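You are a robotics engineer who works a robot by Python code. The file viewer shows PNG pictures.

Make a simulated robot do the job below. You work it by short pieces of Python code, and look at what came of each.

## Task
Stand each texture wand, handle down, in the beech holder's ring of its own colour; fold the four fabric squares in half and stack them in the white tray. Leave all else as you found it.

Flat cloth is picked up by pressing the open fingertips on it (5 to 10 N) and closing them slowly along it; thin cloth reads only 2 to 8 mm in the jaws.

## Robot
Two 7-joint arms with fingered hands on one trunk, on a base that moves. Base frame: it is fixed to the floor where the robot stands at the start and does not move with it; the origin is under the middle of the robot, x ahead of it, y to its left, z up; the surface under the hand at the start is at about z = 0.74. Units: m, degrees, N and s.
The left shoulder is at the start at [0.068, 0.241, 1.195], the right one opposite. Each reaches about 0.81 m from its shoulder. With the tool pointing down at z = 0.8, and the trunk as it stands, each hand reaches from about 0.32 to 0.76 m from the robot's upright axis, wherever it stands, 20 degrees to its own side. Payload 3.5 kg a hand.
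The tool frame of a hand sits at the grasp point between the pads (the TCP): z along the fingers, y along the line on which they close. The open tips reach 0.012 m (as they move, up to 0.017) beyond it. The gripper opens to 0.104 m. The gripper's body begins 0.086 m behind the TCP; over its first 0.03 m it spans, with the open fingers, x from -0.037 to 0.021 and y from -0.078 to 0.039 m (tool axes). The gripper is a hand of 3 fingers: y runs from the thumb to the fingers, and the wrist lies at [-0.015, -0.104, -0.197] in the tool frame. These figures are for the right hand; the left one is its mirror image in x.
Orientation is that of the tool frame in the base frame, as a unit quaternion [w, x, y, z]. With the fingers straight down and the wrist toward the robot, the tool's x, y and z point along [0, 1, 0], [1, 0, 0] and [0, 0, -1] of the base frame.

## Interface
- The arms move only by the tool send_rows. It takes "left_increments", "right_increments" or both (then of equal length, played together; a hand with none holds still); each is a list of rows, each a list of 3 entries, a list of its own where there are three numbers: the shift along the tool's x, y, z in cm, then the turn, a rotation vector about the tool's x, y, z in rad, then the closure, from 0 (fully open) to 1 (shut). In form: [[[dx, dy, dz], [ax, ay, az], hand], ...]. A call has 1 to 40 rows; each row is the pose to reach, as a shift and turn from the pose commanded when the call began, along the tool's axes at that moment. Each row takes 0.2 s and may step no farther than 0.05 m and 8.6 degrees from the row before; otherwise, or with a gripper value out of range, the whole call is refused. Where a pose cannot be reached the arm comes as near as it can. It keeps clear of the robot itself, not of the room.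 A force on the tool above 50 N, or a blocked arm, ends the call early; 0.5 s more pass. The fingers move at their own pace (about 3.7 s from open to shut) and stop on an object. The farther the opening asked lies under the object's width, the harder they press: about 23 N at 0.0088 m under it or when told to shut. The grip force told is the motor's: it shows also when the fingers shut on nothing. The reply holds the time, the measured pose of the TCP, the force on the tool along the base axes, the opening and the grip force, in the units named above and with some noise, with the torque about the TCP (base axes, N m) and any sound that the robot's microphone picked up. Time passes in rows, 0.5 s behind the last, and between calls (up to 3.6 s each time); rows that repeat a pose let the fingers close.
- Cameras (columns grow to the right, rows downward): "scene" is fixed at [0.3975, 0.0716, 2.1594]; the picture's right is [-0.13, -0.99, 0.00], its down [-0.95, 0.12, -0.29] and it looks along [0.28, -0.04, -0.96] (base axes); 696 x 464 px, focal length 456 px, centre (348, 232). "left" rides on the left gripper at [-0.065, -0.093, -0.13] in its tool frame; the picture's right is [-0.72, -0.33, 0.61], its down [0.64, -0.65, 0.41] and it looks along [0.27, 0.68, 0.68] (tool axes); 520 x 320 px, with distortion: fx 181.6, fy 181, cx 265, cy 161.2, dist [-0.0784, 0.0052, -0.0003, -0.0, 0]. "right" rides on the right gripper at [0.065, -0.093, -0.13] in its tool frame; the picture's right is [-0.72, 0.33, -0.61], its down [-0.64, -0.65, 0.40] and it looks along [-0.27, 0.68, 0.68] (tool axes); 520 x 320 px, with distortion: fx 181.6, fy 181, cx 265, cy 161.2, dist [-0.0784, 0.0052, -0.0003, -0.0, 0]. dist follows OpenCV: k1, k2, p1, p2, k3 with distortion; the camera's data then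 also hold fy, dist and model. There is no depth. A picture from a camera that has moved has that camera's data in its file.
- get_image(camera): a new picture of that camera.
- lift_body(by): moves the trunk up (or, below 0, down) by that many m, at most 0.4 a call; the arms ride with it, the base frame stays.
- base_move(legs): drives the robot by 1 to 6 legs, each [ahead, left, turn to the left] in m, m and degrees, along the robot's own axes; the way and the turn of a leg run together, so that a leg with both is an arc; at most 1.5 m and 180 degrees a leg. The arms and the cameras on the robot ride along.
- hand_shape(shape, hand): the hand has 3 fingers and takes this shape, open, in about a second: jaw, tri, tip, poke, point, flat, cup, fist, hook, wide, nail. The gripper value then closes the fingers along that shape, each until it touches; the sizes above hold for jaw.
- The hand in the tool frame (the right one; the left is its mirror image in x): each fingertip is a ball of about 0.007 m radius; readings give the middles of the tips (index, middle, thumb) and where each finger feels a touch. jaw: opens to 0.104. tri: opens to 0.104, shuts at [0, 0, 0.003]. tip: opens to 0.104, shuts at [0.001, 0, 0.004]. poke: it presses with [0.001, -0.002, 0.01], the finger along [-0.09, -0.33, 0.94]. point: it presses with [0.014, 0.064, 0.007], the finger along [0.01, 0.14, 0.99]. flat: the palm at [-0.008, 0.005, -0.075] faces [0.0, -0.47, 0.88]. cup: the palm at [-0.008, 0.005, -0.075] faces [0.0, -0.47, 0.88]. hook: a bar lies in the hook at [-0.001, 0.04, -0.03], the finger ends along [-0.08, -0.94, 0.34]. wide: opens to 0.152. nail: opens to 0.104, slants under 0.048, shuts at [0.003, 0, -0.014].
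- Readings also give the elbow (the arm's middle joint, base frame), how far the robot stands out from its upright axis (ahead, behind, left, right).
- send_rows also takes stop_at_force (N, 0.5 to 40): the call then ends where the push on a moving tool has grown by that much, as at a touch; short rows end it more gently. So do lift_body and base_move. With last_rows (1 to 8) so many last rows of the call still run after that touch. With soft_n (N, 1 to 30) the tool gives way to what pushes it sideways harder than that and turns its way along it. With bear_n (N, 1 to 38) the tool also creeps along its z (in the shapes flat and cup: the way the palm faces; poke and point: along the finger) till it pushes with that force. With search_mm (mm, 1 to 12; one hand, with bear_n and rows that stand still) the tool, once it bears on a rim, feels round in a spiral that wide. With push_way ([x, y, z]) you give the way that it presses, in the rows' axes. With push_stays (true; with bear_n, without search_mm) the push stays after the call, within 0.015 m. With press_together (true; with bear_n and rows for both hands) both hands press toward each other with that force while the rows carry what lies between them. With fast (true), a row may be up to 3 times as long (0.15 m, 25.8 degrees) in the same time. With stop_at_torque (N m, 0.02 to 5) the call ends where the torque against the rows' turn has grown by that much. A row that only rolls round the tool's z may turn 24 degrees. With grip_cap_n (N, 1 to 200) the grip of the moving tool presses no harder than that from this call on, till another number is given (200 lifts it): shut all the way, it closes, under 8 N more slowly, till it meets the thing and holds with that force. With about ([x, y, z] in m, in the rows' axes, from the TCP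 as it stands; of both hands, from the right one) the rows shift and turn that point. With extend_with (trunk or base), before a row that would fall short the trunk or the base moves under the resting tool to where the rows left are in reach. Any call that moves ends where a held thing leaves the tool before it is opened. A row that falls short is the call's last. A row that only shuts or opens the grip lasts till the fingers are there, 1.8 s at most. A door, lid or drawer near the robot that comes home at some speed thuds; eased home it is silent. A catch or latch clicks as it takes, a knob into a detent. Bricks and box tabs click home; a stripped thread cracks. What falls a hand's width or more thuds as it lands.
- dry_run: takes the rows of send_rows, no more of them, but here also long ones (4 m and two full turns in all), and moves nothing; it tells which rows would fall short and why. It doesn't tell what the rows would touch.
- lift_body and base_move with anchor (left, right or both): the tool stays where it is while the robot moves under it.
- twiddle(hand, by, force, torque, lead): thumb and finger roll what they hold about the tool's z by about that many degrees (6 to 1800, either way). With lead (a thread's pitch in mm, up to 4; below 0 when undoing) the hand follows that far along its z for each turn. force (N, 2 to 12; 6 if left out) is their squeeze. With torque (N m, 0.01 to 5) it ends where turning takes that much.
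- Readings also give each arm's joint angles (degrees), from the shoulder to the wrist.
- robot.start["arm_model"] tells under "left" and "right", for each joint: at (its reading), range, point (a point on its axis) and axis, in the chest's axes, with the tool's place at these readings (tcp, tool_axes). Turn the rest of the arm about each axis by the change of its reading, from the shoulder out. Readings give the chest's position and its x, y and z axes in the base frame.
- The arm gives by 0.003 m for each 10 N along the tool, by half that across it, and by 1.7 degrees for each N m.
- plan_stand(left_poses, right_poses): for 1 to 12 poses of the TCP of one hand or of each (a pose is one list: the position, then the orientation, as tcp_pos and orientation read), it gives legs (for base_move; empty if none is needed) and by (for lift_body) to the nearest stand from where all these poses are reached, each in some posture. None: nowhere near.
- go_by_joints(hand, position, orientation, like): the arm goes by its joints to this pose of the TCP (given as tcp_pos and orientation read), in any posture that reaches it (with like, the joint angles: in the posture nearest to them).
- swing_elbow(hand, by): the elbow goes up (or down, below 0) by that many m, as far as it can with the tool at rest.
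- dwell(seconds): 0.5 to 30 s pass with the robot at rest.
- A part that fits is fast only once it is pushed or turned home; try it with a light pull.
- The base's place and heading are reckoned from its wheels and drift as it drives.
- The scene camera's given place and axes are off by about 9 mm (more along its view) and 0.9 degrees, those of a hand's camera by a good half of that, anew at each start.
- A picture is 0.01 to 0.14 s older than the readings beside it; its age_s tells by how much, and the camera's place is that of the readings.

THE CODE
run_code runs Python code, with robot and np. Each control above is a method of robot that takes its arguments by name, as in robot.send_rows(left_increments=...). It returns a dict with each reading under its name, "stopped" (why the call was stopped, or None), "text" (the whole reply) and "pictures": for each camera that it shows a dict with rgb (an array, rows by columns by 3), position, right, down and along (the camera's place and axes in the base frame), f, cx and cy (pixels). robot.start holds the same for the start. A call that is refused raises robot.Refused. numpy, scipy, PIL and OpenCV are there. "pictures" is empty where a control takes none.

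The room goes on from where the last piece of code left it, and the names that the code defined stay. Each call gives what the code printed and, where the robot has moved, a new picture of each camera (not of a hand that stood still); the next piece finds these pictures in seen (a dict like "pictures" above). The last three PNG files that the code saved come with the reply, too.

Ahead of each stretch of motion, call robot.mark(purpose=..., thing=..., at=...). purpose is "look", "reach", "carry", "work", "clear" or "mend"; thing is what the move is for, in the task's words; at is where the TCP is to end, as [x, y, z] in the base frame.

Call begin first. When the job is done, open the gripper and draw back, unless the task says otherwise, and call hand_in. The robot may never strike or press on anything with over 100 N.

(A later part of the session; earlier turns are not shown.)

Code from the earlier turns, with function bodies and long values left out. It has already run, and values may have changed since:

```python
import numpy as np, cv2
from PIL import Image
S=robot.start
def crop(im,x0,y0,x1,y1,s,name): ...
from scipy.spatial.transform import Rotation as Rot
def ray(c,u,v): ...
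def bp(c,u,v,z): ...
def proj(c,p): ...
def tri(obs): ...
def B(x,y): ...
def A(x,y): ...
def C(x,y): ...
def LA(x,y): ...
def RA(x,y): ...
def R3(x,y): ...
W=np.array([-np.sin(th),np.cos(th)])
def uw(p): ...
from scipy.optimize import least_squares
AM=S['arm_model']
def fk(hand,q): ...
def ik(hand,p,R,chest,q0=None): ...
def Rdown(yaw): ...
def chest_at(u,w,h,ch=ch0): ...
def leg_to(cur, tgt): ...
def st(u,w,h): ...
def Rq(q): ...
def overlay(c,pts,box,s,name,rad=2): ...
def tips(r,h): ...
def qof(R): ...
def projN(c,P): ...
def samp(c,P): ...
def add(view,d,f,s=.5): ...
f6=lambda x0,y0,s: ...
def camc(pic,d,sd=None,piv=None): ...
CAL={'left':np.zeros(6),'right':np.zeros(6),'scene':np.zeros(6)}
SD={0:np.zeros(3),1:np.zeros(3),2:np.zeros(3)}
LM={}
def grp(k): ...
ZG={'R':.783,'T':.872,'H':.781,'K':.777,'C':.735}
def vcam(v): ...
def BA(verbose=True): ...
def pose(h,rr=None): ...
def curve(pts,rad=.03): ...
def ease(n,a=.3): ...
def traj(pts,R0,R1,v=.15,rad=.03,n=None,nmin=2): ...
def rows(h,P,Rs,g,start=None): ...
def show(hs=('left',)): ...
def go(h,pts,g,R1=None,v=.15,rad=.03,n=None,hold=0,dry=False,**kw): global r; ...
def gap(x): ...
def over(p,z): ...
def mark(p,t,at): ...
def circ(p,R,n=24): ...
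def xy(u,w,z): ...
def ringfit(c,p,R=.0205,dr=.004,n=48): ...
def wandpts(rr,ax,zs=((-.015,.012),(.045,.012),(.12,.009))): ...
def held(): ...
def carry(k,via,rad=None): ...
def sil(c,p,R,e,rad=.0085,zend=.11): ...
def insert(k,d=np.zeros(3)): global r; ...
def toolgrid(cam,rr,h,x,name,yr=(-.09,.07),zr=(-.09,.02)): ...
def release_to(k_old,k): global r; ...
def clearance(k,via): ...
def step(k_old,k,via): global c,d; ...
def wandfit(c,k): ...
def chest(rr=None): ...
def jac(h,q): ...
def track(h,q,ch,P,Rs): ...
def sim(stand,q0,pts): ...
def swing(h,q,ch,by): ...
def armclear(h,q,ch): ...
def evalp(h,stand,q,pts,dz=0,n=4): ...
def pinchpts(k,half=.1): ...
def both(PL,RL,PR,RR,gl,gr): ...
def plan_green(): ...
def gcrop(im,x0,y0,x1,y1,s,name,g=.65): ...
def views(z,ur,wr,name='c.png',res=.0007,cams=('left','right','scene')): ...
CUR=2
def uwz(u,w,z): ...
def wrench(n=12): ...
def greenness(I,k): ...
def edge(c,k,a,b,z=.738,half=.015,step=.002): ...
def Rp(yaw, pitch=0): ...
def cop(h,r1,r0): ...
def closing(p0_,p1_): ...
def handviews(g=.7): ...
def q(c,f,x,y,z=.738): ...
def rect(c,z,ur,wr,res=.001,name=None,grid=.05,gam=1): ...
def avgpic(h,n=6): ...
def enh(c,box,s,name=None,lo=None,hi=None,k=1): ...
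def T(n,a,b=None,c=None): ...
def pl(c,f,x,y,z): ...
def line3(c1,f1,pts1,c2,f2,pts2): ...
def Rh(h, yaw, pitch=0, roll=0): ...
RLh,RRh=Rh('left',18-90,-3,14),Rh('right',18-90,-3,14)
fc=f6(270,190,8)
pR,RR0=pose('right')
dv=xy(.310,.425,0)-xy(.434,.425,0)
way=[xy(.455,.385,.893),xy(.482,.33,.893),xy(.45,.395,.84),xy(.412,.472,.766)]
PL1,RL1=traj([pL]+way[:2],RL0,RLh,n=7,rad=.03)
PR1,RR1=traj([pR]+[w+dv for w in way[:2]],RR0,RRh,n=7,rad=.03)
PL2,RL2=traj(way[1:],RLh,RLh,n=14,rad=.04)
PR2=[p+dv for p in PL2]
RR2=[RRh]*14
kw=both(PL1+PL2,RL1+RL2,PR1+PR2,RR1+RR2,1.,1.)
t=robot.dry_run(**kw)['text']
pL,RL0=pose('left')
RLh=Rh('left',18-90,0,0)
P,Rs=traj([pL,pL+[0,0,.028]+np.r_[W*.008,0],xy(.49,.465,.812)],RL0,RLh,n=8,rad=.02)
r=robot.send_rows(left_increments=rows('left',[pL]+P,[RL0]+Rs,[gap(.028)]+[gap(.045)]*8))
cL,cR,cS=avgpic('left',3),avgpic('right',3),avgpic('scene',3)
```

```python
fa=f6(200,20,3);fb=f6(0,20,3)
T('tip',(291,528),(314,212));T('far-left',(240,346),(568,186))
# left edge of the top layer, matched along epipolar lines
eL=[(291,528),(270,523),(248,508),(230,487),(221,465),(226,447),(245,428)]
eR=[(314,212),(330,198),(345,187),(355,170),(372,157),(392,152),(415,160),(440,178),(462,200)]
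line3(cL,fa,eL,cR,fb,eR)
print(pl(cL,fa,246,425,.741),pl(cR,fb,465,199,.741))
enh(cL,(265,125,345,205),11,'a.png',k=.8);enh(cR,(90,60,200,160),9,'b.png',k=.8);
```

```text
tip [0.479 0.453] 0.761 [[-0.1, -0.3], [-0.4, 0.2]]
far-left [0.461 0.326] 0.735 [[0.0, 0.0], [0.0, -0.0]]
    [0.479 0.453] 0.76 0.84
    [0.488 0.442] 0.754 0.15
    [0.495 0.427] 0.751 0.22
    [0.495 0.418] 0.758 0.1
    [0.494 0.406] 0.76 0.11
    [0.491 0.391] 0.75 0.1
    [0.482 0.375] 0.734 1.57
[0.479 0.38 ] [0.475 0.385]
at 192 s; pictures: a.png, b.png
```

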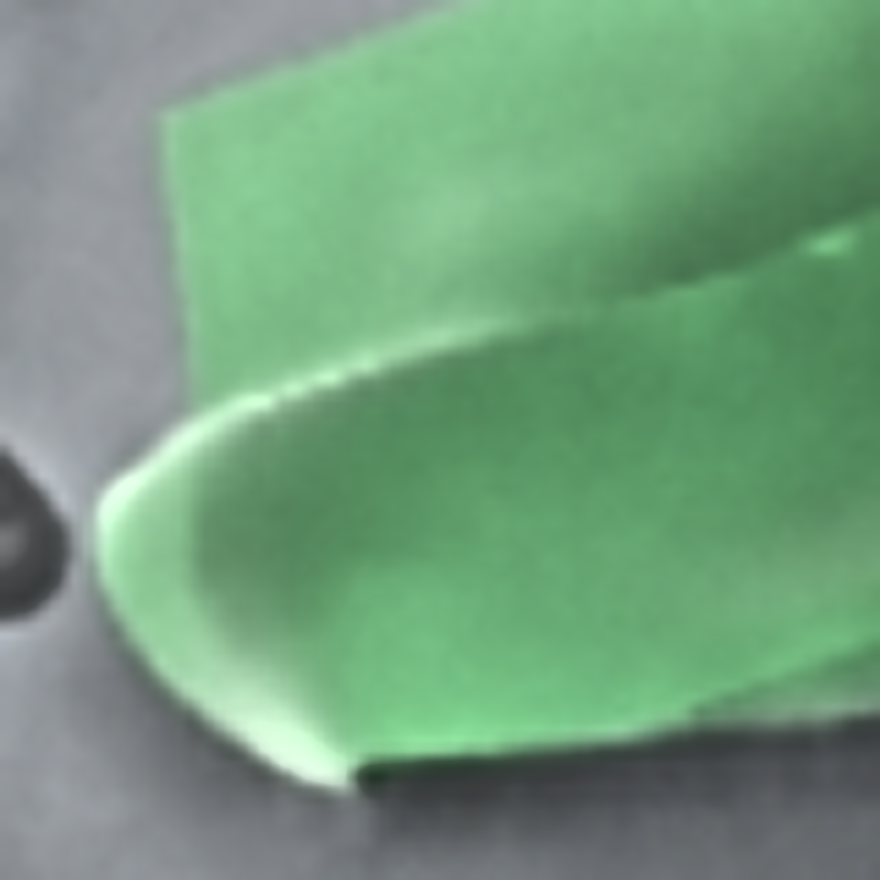

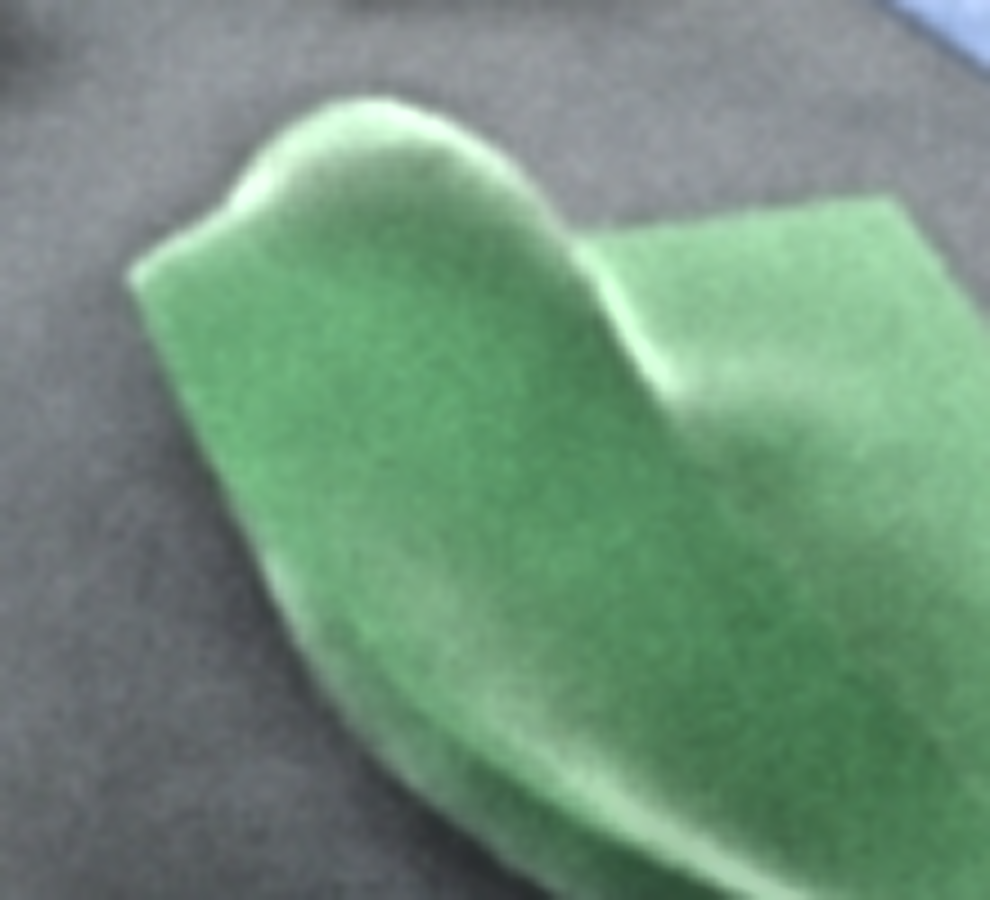

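```python
def pinch1(h,u,w,R_,op,z=.762,shift=(0,0),F=7,still=5):
    global r
    p0,R0=pose(h);a=xy(u,w,z)
    P,Rs=traj([p0,np.r_[a[:2],min(p0[2],z+.04)],a],R0,R_,n=7,rad=.015)
    Rs=[Rs[min(6,i+2)] for i in range(7)]
    r=robot.send_rows(**{h+'_increments':rows(h,P,Rs,gap(op))})
    os_=[op]*still+list(np.arange(op-.004,.003,-.004));z0=pose(h)[0][2]
    P=[xy(u+shift[0]*(op-o)/op,w+shift[1]*(op-o)/op,z0-.003-1e-5*i) for i,o in enumerate(os_)]
    r=robot.send_rows(**{h+'_increments':rows(h,P+P[-1:]*2,[R_]*(len(P)+2),[gap(o) for o in os_]+[1,1])},bear_n=F,grip_cap_n=10)
mark('mend','green fabric square',xy(.457,.445,.753))
RLh=Rh('left',18-107,-2.5,0)
pinch1('left',.458,.445,RLh,.063,z=.764,still=6)
show(('left','right'));print(r['left_fingertips'])
def look(k=.7,box=(.22,.56,.29,.55),z=.741):
    global cL,cR,cS
    cL,cR,cS=avgpic('left',3),avgpic('right',3),avgpic('scene',3)
    enh(cL,(200,20,520,320),3,'a.png',k=k);enh(cR,(0,20,320,320),3,'b.png',k=k)
    Image.fromarray(np.hstack([rect(c_,z,box[:2],box[2:],.0007,gam=.8) for c_ in (cL,cR,cS)])).save('c.png')
look()
```

```text
left [0.82, 0.1195, 0.7508] uw [0.4566 0.4428] [0.028, 1.0, 0.011, 0.0] F [0.1, -2.9, 5.9] gap 0.0165 gf 9.6 q [43.0, 15.8, -86.2, 106.6, -3.3, -85.6, 80.3] elbow [1.103, 0.307, 0.951]
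right [0.6511, 0.0948, 0.7659] uw [0.2883 0.4715] [0.008, 0.98, 0.152, 0.127] F [0.6, -0.1, 0.7] gap 0.0088 gf 9.9 q [-7.1, 31.2, -16.0, 124.0, 21.2, -56.1, 26.4] elbow [0.393, 0.412, 0.933]
t 200.2 stopped None {'left_mean force': [0.79, -3.33, 6.81], 'right_mean force': [0.47, -0.08, 0.58], "left joints allow a turn about the tool's z of": [80.0, -60.0]}
[[-0.0067, 0.0105, 0.0019], [0.0106, 0.0126, 0.0024], [-0.0013, -0.0059, -0.0001]]
at 200 s; pictures: scene, left, a.png, b.png, c.png
```

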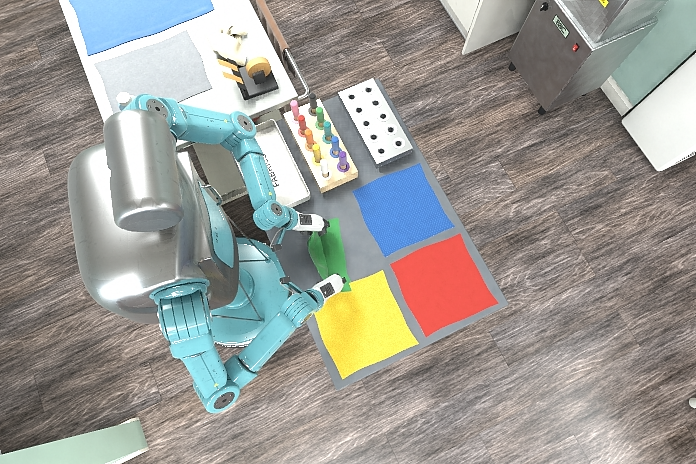

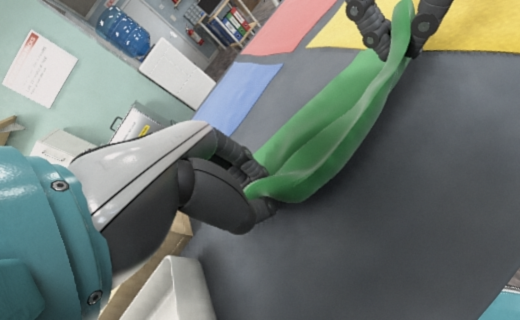

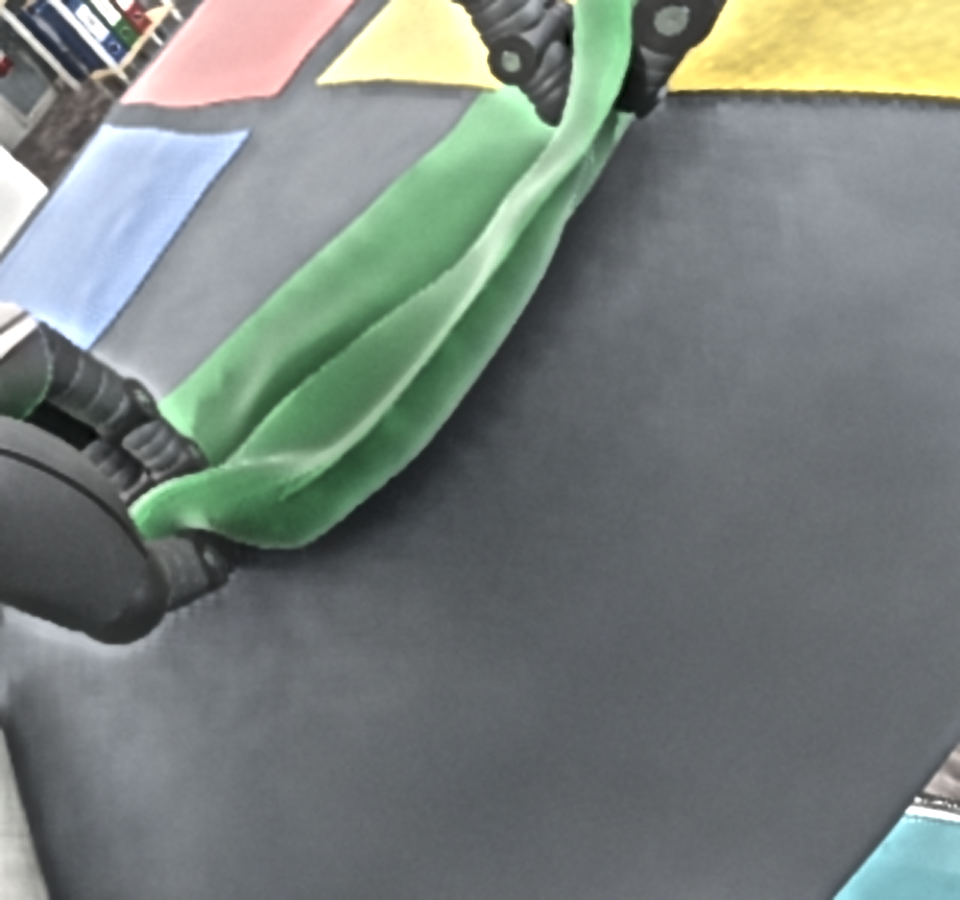

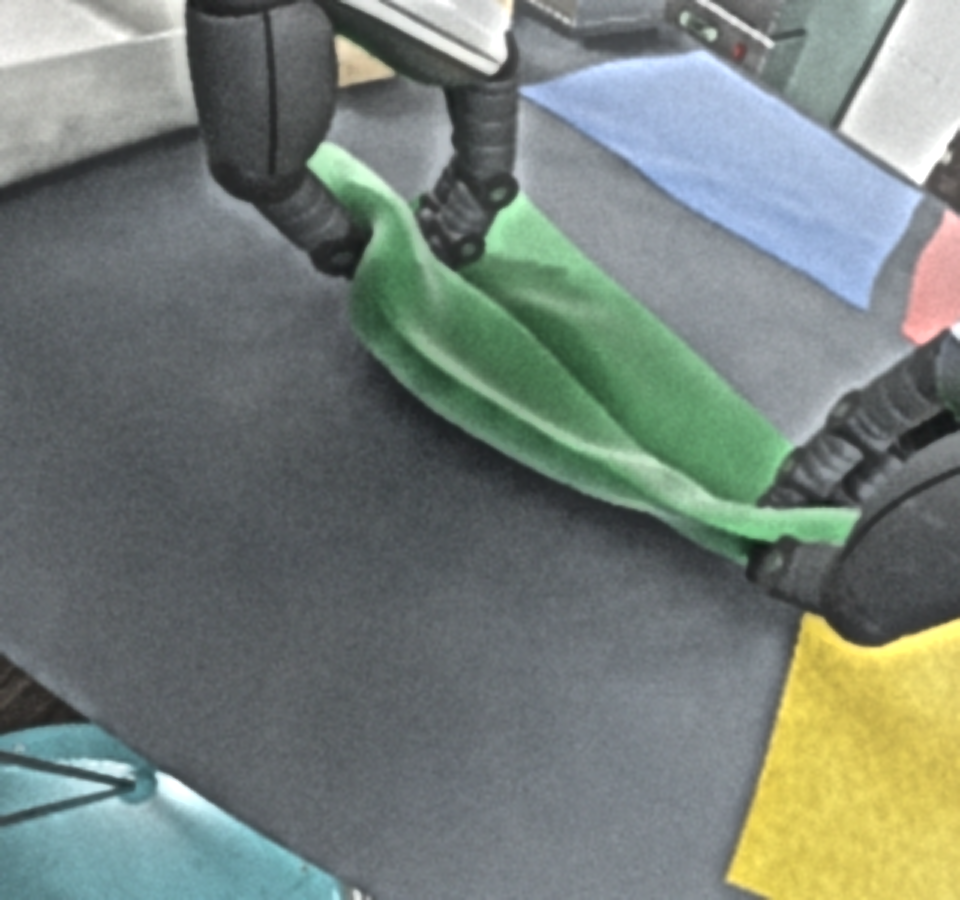

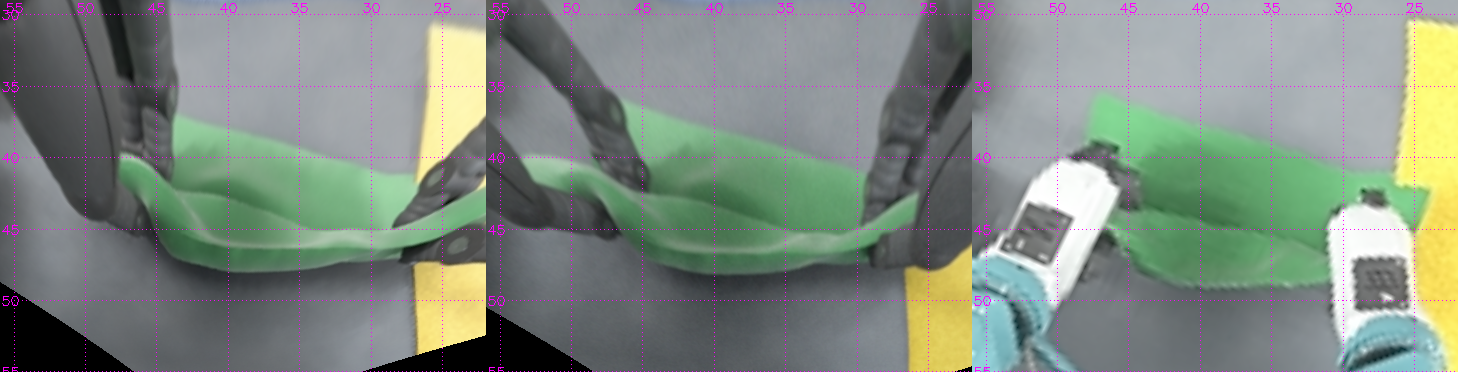

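```python
RLh,RRh=Rh('left',18-90,-4,6),Rh('right',18-90,-4,6)
pL,RL0=pose('left');pR,RR0=pose('right')
a1,b1=xy(.49,.425,.868),xy(.311,.425,.868)
mark('carry','green fabric square',a1)
PL,RL=traj([pL,a1],RL0,RLh,n=10);PR,RR=traj([pR,b1],RR0,RRh,n=10)
r=robot.send_rows(**both(PL,RL,PR,RR,1.,1.))
show(('left','right'));look(z=.78)
```

```text
left [0.8578, 0.1132, 0.865] uw [0.4906 0.4251] [0.037, 0.986, 0.158, -0.045] F [-0.6, -1.5, -0.2] gap 0.0159 gf 10.1 q [45.3, 17.0, -73.3, 124.5, 1.4, -108.8, 85.0] elbow [1.112, 0.295, 0.963]
right [0.6879, 0.0572, 0.8677] uw [0.3117 0.4244] [0.025, 0.986, 0.153, 0.058] F [1.9, 0.5, -0.4] gap 0.0087 gf 9.9 q [12.9, 24.4, -22.5, 133.4, 14.1, -86.3, 29.7] elbow [0.442, 0.326, 0.917]
t 202.7 stopped None {"left joints allow a turn about the tool's z of": [280.0, -10.0], "right joints allow a turn about the tool's z of": [60.0, -240.0]}
at 204 s; pictures: scene, right, left, a.png, b.png, c.png
```

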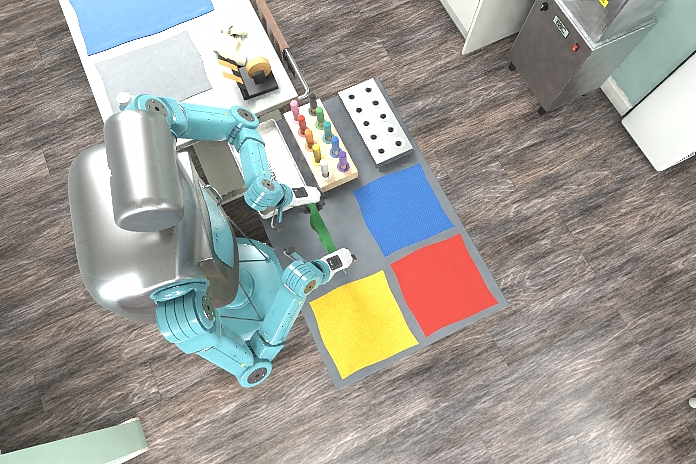

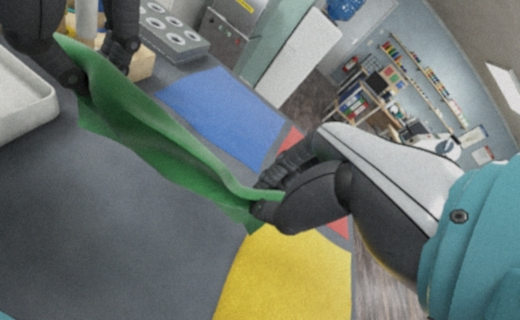

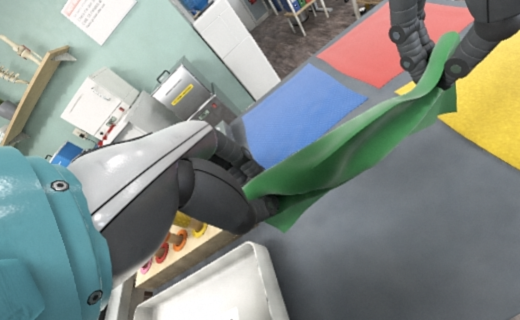

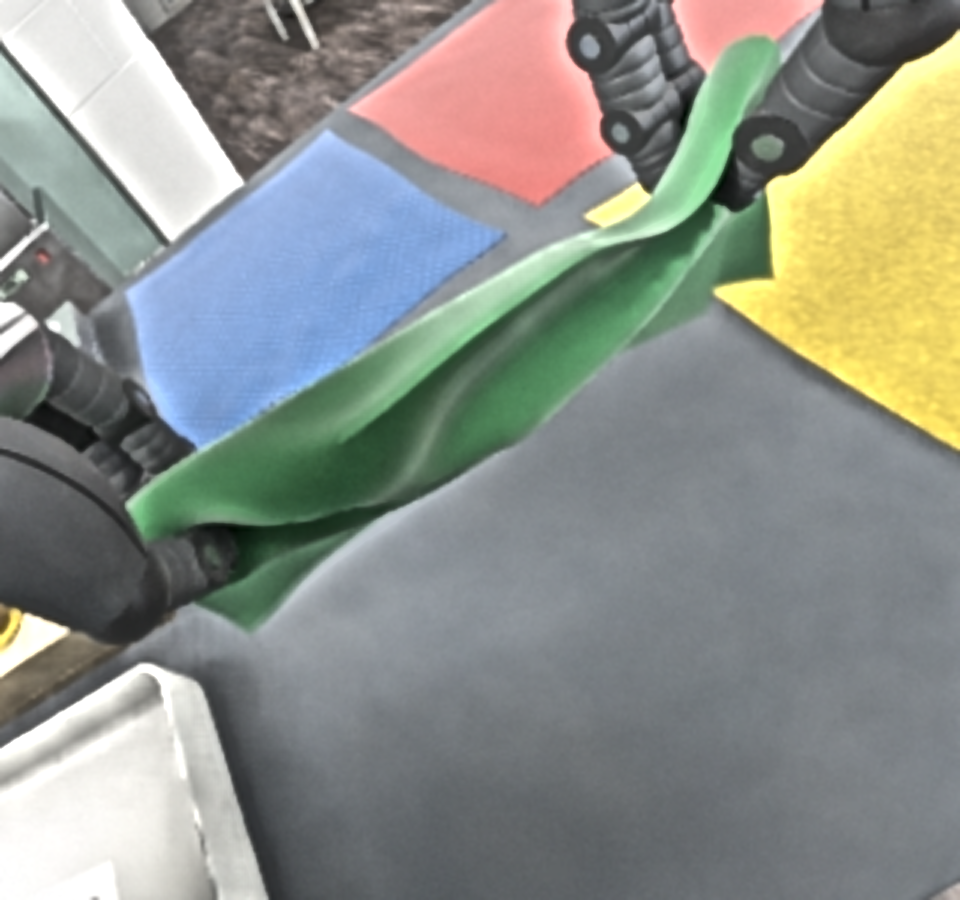

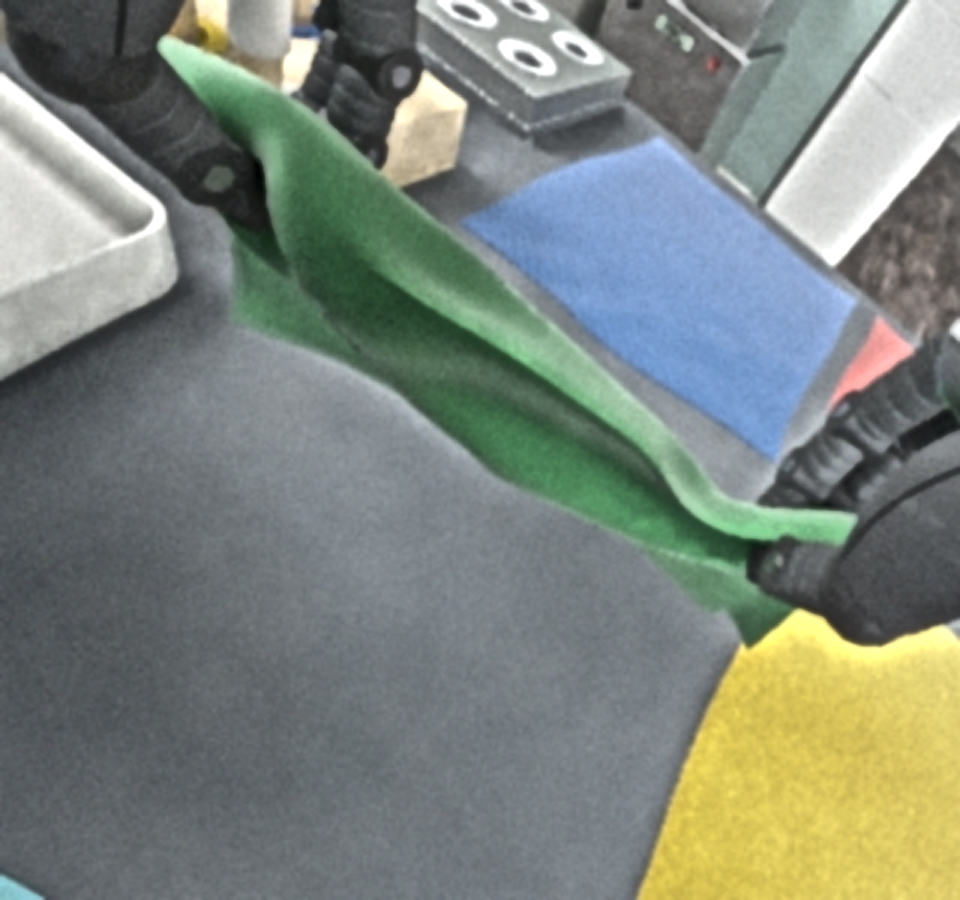

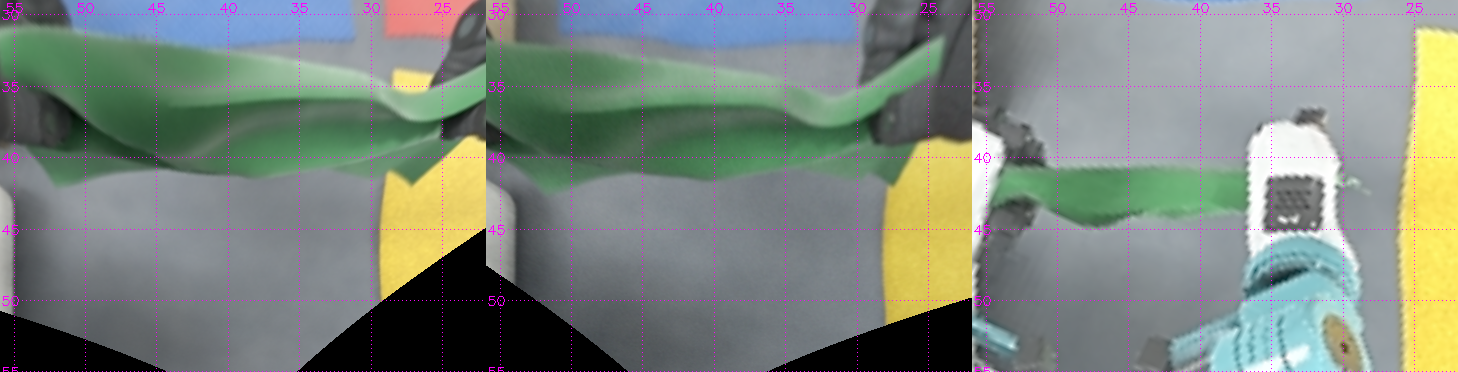

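```python
fa=f6(200,20,3);fb=f6(0,20,3)
T('left corner',(251,630),(233,320));T('right corner A',(773,277),(747,647));T('right corner B',(716,300),(722,612))
T('left crest end',(128,502),(163,40))
def tray_path(cx=.726):
    return [(cx,.43,.878),(cx,.435,.83),(cx,.48,.785),(cx,.515,.768)]
q0={h:r[h+'_joint angles'] for h in ('left','right')}
def evalseq(stand,q0,seq,half=.09,verbose=False):
    out=[]
    for h,sg in (('left',1),('right',-1)):
        ch=chest_at(*stand);rg=np.array(AM[h]['range']);q=q0[h]
        a,b,_,_=jac(h,q);p=ch[0]+ch[1]@a;R=ch[1]@b;cl_=armclear(h,q,ch);jm=99;er=0
        for u,w,z,pitch in seq:
            t=xy(u+sg*half,w,z);R1=Rh(h,18-90,pitch,5);P,Rs=traj([p,t],R,R1,n=5);o=track(h,q,ch,P,Rs);q=o[-1][0];p,R=t,R1
            cl_=min(cl_,armclear(h,q,ch));m=np.minimum(q-rg[:,0],rg[:,1]-q)
            if m.min()<jm: jm=m.min();ji=m.argmin()+1
            er=max(er,o[-1][2])
            if verbose: print('   ',h,np.round(q),np.round(uw(o[-1][1]),3),round(o[-1][1][2],3))
        out.append('%s %.3f j%d:%d%s'%(h,cl_,ji,jm,' ERR' if er>.001 else ''))
    return out
seq=[(.726,.43,.88,-4),(.726,.515,.77,-25),(.726,.56,.83,-25)]
for stand in [(.40,.98,-70),(.42,1.0,-70),(.42,1.04,-70),(.45,1.0,-75),(.45,1.05,-75),(.5,1.0,-85),(.5,1.05,-85),(.55,1.0,-90),(.55,1.05,-90),(.38,.95,-60),(.4,1.0,-60)]:
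    print(stand,evalseq(stand,q0,seq))
```

```text
left corner [0.52  0.422] 0.778 [[1.4, 1.8], [1.6, -2.0]]
right corner A [0.28  0.426] 0.792 [[0.1, 0.1], [0.1, -0.1]]
right corner B [0.295 0.416] 0.785 [[-0.3, -0.3], [-0.2, 0.3]]
left crest end [0.479 0.454] 0.92 [[2.6, 2.8], [2.1, -3.7]]
(0.4, 0.98, -70) ['left 0.074 j4:38', 'right 0.311 j2:5']
(0.42, 1.0, -70) ['left 0.071 j4:40', 'right 0.311 j2:8']
(0.42, 1.04, -70) ['left 0.076 j2:41', 'right 0.311 j2:8']
(0.45, 1.0, -75) ['left 0.038 j4:32', 'right 0.311 j2:7']
(0.45, 1.05, -75) ['left 0.065 j4:42', 'right 0.311 j2:6']
(0.5, 1.0, -85) ['left -0.001 j4:21', 'right 0.311 j2:4']
(0.5, 1.05, -85) ['left 0.015 j4:30', 'right 0.311 j2:3']
(0.55, 1.0, -90) ['left -0.011 j4:15', 'right 0.311 j2:6']
(0.55, 1.05, -90) ['left -0.011 j4:24', 'right 0.311 j2:4']
(0.38, 0.95, -60) ['left 0.080 j4:44', 'right 0.311 j2:9']
(0.4, 1.0, -60) ['left 0.080 j2:30', 'right 0.311 j2:14']
at 204 s; pictures: none, as the robot has not moved
```

```python
TS=(.41,1.01,-67)
lg=leg_to(r['robot x, y, heading'],st(*TS));print(lg)
mark('carry','green fabric square',xy(.816,.43,.875))
r=robot.base_move(legs=[lg],anchor='both')
show(('left','right'));print(r['robot x, y, heading'],uw(np.array(r['robot x, y, heading'])))
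```

```text
[-0.20600954489642945, -0.09595374361196646, 32.0]
left [0.8606, 0.1143, 0.8648] uw [0.4936 0.4253] [0.037, 0.985, 0.161, -0.044] F [-0.4, -0.8, 0.2] gap 0.0159 gf 10.0 q [66.7, -11.1, -68.9, 58.0, 26.3, -60.1, 46.4] elbow [0.933, 0.505, 1.052]
right [0.6903, 0.0574, 0.8675] uw [0.314  0.4238] [0.024, 0.986, 0.153, 0.056] F [1.4, 0.7, -0.1] gap 0.0087 gf 9.9 q [16.4, 27.7, -5.4, 118.9, 10.1, -86.5, 40.1] elbow [0.408, 0.292, 0.932]
t 208.7 stopped None {}
[0.6013, 0.639, -48.5] [0.4091 1.0044]
at 209 s; pictures: scene
```

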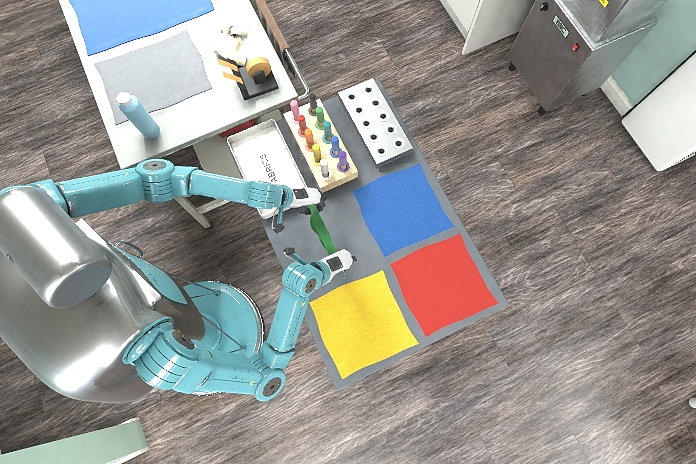

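```python
PV=np.array([.7,.2,0])
def Rz_(a): return Rot.from_rotvec([0,0,a]).as_matrix()
def toW(p): s=SD[CUR];return Rz_(s[2])@(np.asarray(p,float)-PV)+PV+[s[0],s[1],0]
def toO(p): s=SD[CUR];return Rz_(-s[2])@(np.asarray(p,float)-PV-[s[0],s[1],0])+PV
def pose(h,rr=None):
    rr=rr or r
    return toW(rr[h+'_tcp_pos']),Rz_(SD[CUR][2])@Rq(rr[h+'_orientation'])
def tips(rr,h): p,R=pose(h,rr);return [p+R@np.array(t) for t in rr[h+'_fingertips']]
def chest(rr=None):
    rr=rr or r
    return toW(rr['chest position']),Rz_(SD[CUR][2])@np.array(rr['chest axes']).T
def basepose():
    b=r['robot x, y, heading'];p=toW([b[0],b[1],0]);return (p[0],p[1],b[2]+np.degrees(SD[CUR][2]))
def mark(p,t,at): robot.mark(purpose=p,thing=t,at=[float(x) for x in toO(at)])
def show(hs=('left','right')):
    for h in hs:
        p,R=pose(h);print(h,'uw',uw(p),'z',round(p[2],4),'F',r[h+'_contact_force'],'gap',r[h+'_finger_gap'],'gf',r[h+'_gripper_force'],'q',r[h+'_joint angles'],'elbow',np.round(uw(toW(r[h+'_elbow'])),3),r[h+'_elbow'][2])
    print('t',r['time_s'],'stopped',r['stopped'],{k:r[k] for k in r if k not in S and 'joints allow' not in k and 'mean' not in k})
def corner(c,k,i,guess=None,z=None):
    z=ZG['C'] if z is None else z
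    q=[LM[k+str(j)][:2] for j in range(4)];p=q[i].copy() if guess is None else np.array(guess[:2])
    ds=[(q[(i+s)%4]-q[i])/np.linalg.norm(q[(i+s)%4]-q[i]) for s in (1,-1)]
    for half in (.014,.007,.005):
        L=[]
        for j in (0,1):
            e=ds[j];n=ds[1-j];ts=np.linspace(-half,half,61);pts=[]
            for s in np.linspace(.008 if half<.01 else .018,.034,9):
                P=np.c_[p+e*s+ts[:,None]*n,np.full(61,z)];uv=projN(c,P);H_,W_=c['rgb'].shape[:2]
                if (uv<1).any() or (uv[:,0]>W_-2).any() or (uv[:,1]>H_-2).any() or ((P-c['position'])@c['along']<.35*np.linalg.norm(P-c['position'],axis=1)).any(): return None
                I=samp(c,P);g=greenness(I,k);lo,hi=g[:6].mean(),g[-6:].mean()
                if hi-lo<.05 or abs(lo)>.09 or I[:6].mean()<45: return None
                pts.append(p+e*s+n*(half-np.clip((g-lo)/(hi-lo),0,1).mean()*2*half))
            pts=np.array(pts);m=pts.mean(0);d=np.linalg.svd(pts-m)[2][0]
            if abs(d@e)<.96: return None
            L.append((m,d))
        t=np.linalg.solve(np.c_[L[0][1],-L[1][1]],L[1][0]-L[0][0]);p=L[0][0]+L[0][1]*t[0]
    return np.r_[p,z]
def localize(cloths,extra=(),new=True):
    global CUR
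    if new: SD[max(SD)+1]=SD[CUR].copy();CUR=max(SD)
    pics={h:robot.get_image(camera=h)['pictures'][h] for h in ('left','right')};ob=list(extra)
    for h,pic in pics.items():
        c=camc(pic,CAL[h],SD[CUR])
        for k in cloths:
            for i in range(4):
                p=corner(c,k,i)
                if p is not None: ob.append((h,k+str(i),proj(c,p)))
    s0=SD[CUR].copy()
    def f(s): return np.r_[np.ravel([proj(camc(pics[h],CAL[h],s),LM[k])-uv for h,k,uv in ob])/.5,(s-s0)/[.015,.015,.02]]
    s=least_squares(f,s0,loss='soft_l1',x_scale=.001);SD[CUR]=s.x
    print('drift',np.round(s.x[:2]*1000,1),round(np.degrees(s.x[2]),2),[(h[0],k,np.round(e*.5,1).tolist()) for (h,k,_),e in zip(ob,s.fun[:-3].reshape(-1,2))])
    return {h:camc(pics[h],CAL[h],SD[CUR]) for h in pics}
cs=localize(['blue','red','yellow'])
TRAY=[xy(u,w,.776) for u,w in [(u,w) for u in np.linspace(.58,.87,16) for w in (.4035,.575)]+[(u,w) for u in (.573,.879) for w in np.linspace(.41,.57,9)]]
pts=TRAY+[LM[k] for k in LM if k[0] in 'HK' or grp(k)=='C']
overlay(cs['left'],pts,(0,0,520,320),3,'a.png');overlay(cs['right'],pts,(0,0,520,320),3,'b.png')
```

```text
drift [-4.6 -1.7] -0.67 [('l', 'blue3', [-0.1, 0.2]), ('l', 'red0', [1.7, -0.1]), ('l', 'red1', [0.5, 0.1]), ('r', 'blue0', [0.4, 0.6]), ('r', 'blue3', [-0.3, -0.9]), ('r', 'red1', [-0.2, -0.3]), ('r', 'red3', [-0.3, -1.0]), ('r', 'yellow2', [-0.3, 0.4])]
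Traceback (most recent call last):
  File "code75", line 57, in <module>
    overlay(cs['left'],pts,(0,0,520,320),3,'a.png');overlay(cs['right'],pts,(0,0,520,320),3,'b.png')
                                                    ~~~~~~~^^^^^^^^^^^^^^^^^^^^^^^^^^^^^^^^^^^^^^^^^
  File "code7", line 9, in overlay
    u,v=proj(c,p); cv2.circle(im,(int(round((u-x0+.5)*s-.5)),int(round((v-y0+.5)*s-.5))),rad,(255,0,255),-1)
                   ~~~~~~~~~~^^^^^^^^^^^^^^^^^^^^^^^^^^^^^^^^^^^^^^^^^^^^^^^^^^^^^^^^^^^^^^^^^^^^^^^^^^^^^^^
cv2.error: OpenCV(4.12.0) :-1: error: (-5:Bad argument) in function 'circle'
> Overload resolution failed:
>  - Can't parse 'center'. Sequence item with index 0 has a wrong type
>  - Can't parse 'center'. Sequence item with index 0 has a wrong type
at 209 s; pictures: a.png
```

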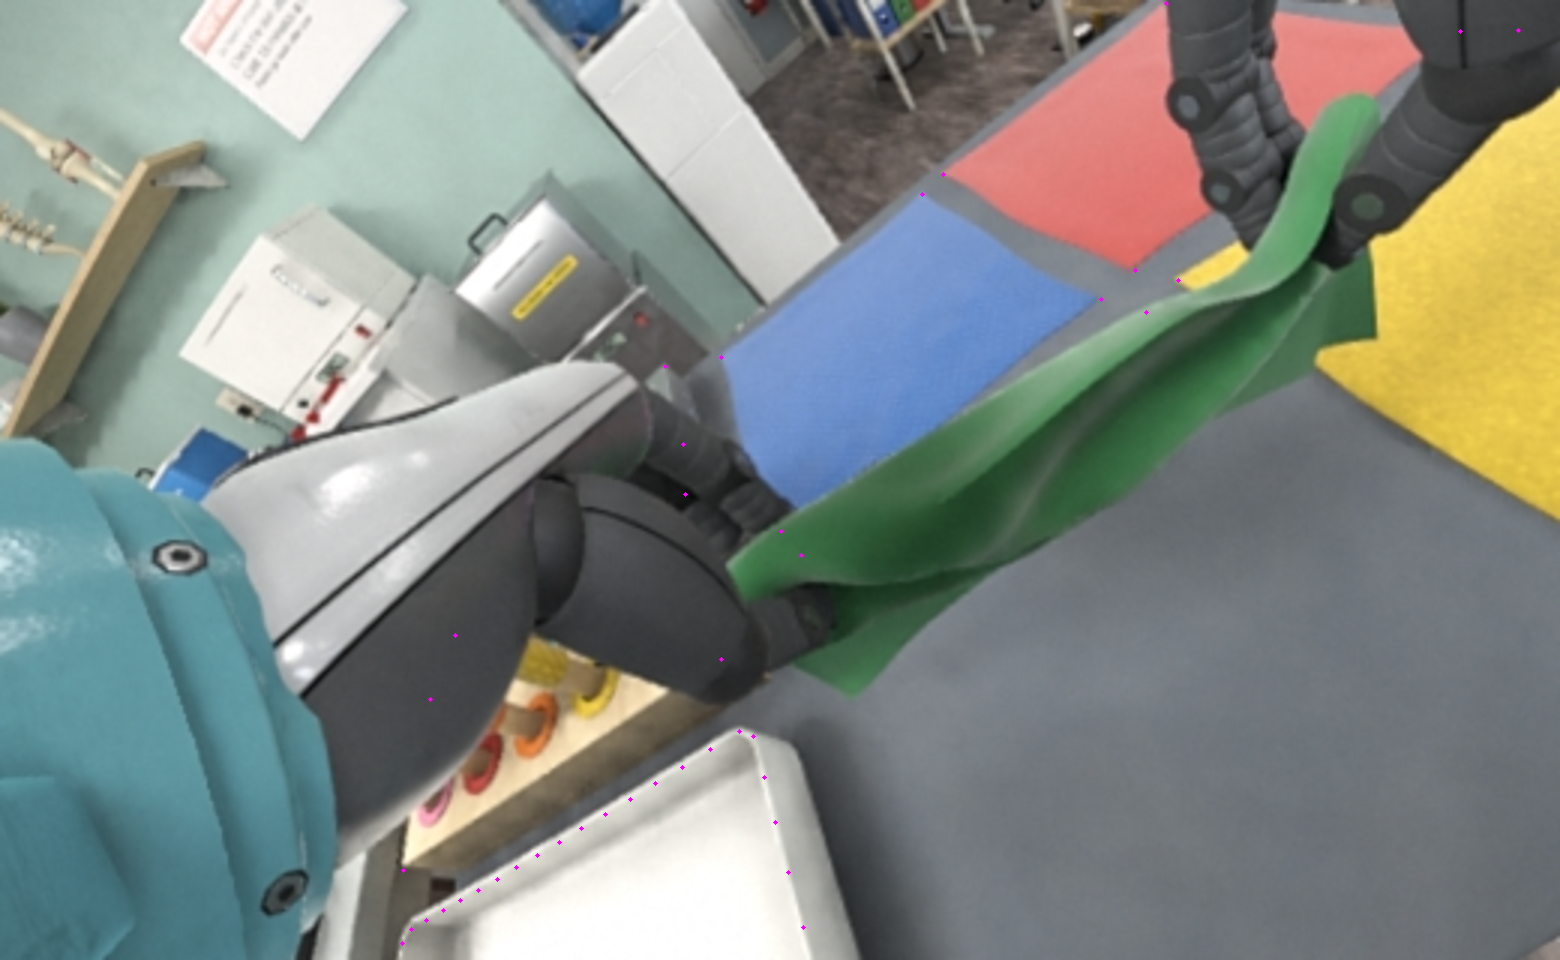

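```python
def overlay(c,pts,box,s,name,rad=2):
    x0,y0,x1,y1=box
    im=np.array(Image.fromarray(c['rgb'][y0:y1,x0:x1]).resize(((x1-x0)*s,(y1-y0)*s),Image.BICUBIC))
    for p in pts:
        q=np.asarray(p)-c['position']
        if q@c['along']<.35*np.linalg.norm(q): continue
        u,v=proj(c,p); cv2.circle(im,(int(round((u-x0+.5)*s-.5)),int(round((v-y0+.5)*s-.5))),rad,(255,0,255),-1)
    Image.fromarray(im).save(name)
def pair(seq,half,roll=6,yaw=18-90):
    # seq rows: (u,w,z,pitch) of the point between the hands
    PL=[xy(u+half,w,z) for u,w,z,p in seq];PR=[xy(u-half,w,z) for u,w,z,p in seq]
    return PL,[Rh('left',yaw,s[3],roll) for s in seq],PR,[Rh('right',yaw,s[3],roll) for s in seq]
def mid():
    a,b=pose('left')[0],pose('right')[0];m=(a+b)/2;return np.r_[uw(m),m[2]],np.linalg.norm((a-b)[:2])/2
def uwpath(pts,n,rad=.03): return np.array(traj(pts,np.eye(3),np.eye(3),n=n,rad=rad)[0])
def check(PL,RL,PR,RR):
    oL=track('left',r['left_joint angles'],chest(),PL,RL)
    return round(min(armclear('left',x[0],chest()) for x in oL),3)
m,half=mid();print(m,half)
A_=uwpath([m,(.52,.437,.878),(.726,.432,.878),(.726,.42,.838)],15,[.05,.035])
B_=np.array([(.726,.42+a,.745+b) for a,b in [(.004,.087),(.012,.082),(.022,.075),(.034,.066),(.046,.057),(.058,.048),(.069,.04),(.079,.033),(.086,.029),(.089,.027)]])
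seq=[(*p,-4) for p in A_]+[(*p,-4-24*(i+1)/10) for i,p in enumerate(B_)]
pp=pair(seq,half);print(check(*pp))
kw=both(*pp,1.,1.);t=robot.dry_run(**kw)['text'];print(t)
if t.startswith('every') and check(*pp)>.05:
    mark('carry','green fabric square',pp[0][-1])
    r=robot.send_rows(**kw);show();look(box=(.55,.9,.37,.62),z=.744)
```

```text
[0.3974 0.424  0.8661] 0.08977708504958269
0.076
every row is in reach
left fingertips at the last pose, as now bent (base frame): [[1.143, 0.289, 0.776], [1.159, 0.292, 0.775], [1.142, 0.305, 0.769]]
right fingertips at the last pose, as now bent (base frame): [[0.982, 0.237, 0.774], [0.967, 0.23, 0.773], [0.973, 0.249, 0.768]]
left uw [0.8158 0.5083] z 0.7725 F [0.4, -0.1, 0.4] gap 0.0158 gf 10.3 q [38.4, 34.9, -51.4, 76.7, 25.5, -12.6, 29.1] elbow [0.86 0.96] 0.978
right uw [0.6365 0.5091] z 0.7724 F [2.4, 0.7, -0.2] gap 0.0087 gf 10.3 q [50.3, -3.8, -86.1, 66.5, -21.6, -88.1, 108.8] elbow [0.339 0.683] 0.974
t 214.8 stopped None {}
at 215 s; pictures: scene, right, left, a.png, b.png, c.png
```

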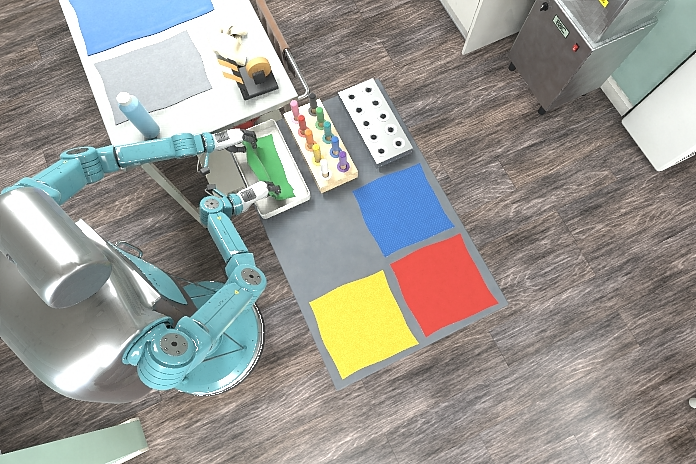

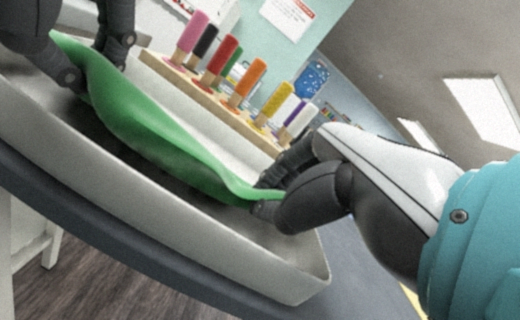

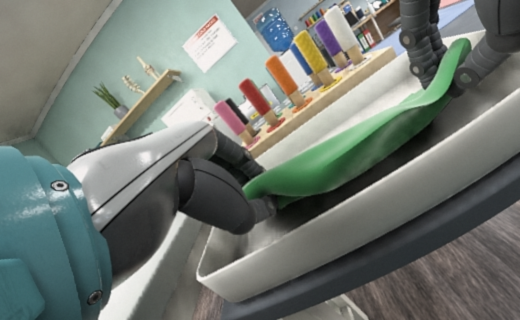

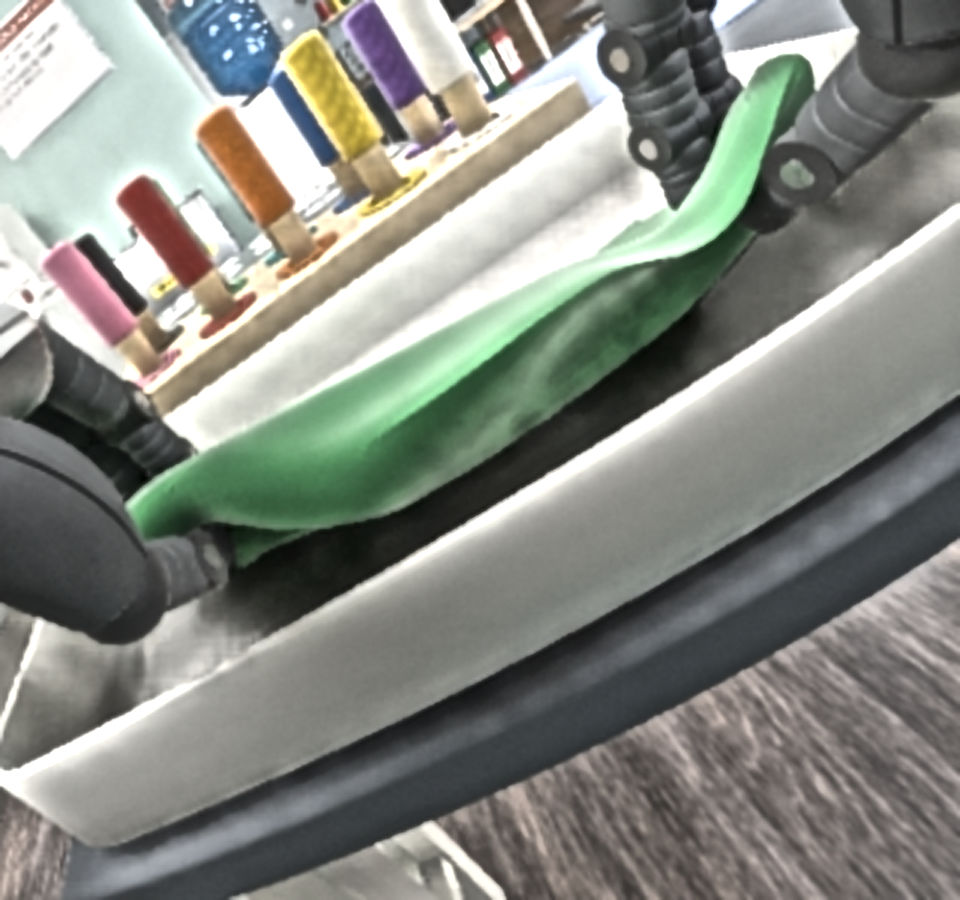

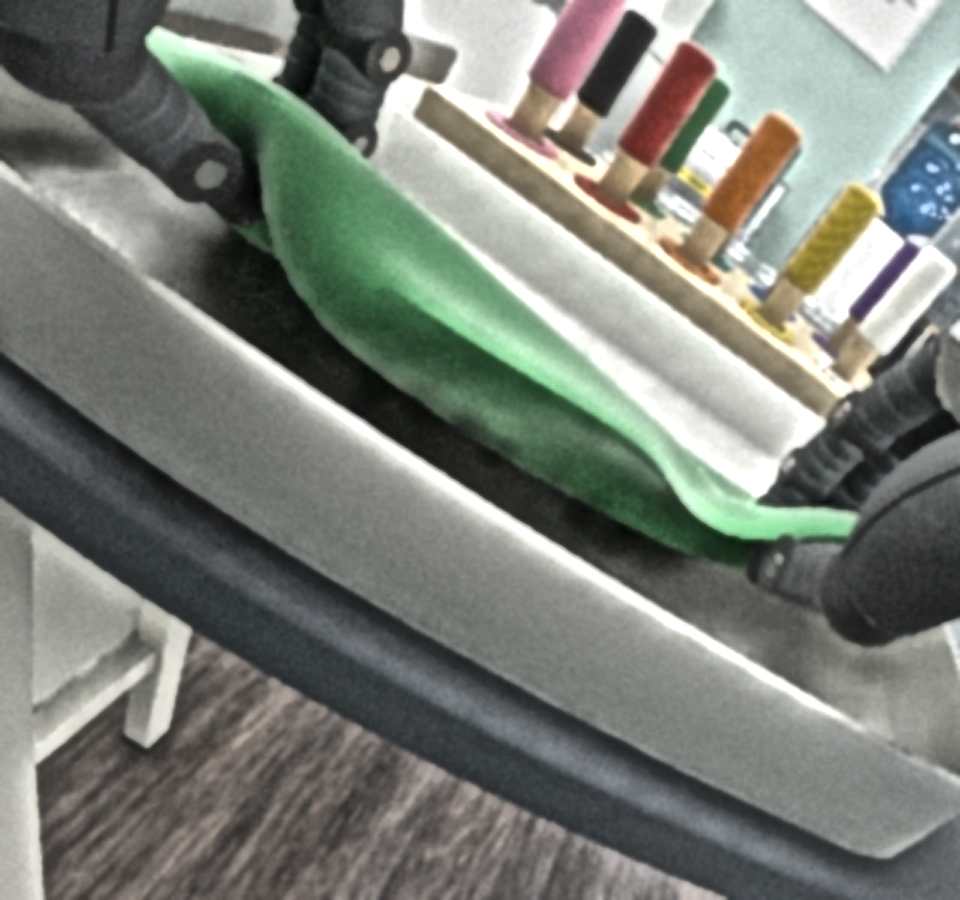

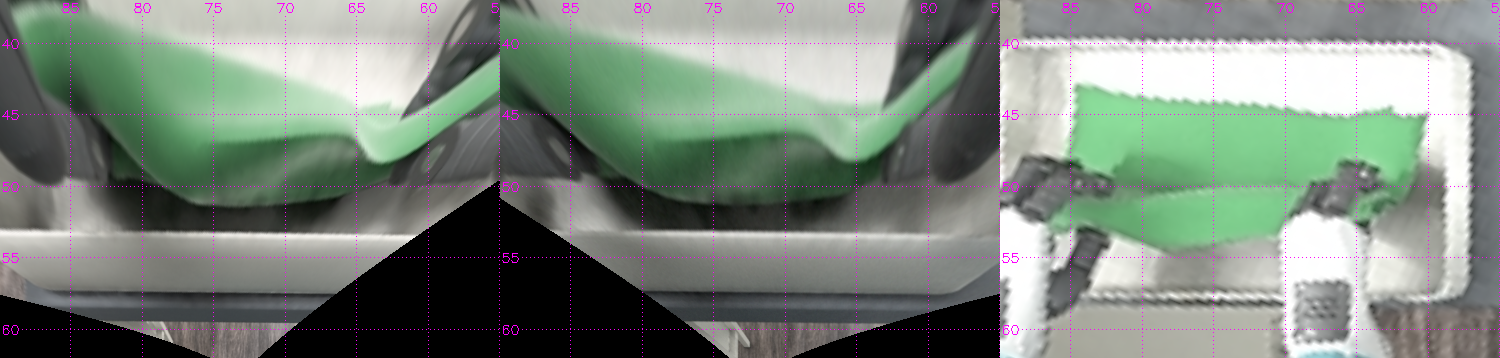

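```python
look(k=.7,box=(.55,.9,.38,.62),z=.745)
print(mid())
for h in ('left','right'):
    print(h,[np.round(np.r_[uw(t),t[2]],4) for t in tips(r,h)])
```

```text
(array([0.7261, 0.5087, 0.7724]), np.float64(0.08963477282840628))
left [array([0.8107, 0.4985, 0.775 ]), array([0.8265, 0.4948, 0.7746]), array([0.8142, 0.5136, 0.77  ])]
right [array([0.6427, 0.4999, 0.7747]), array([0.6252, 0.4984, 0.7733]), array([0.6363, 0.5144, 0.7684])]
at 215 s; pictures: a.png, b.png, c.png
```

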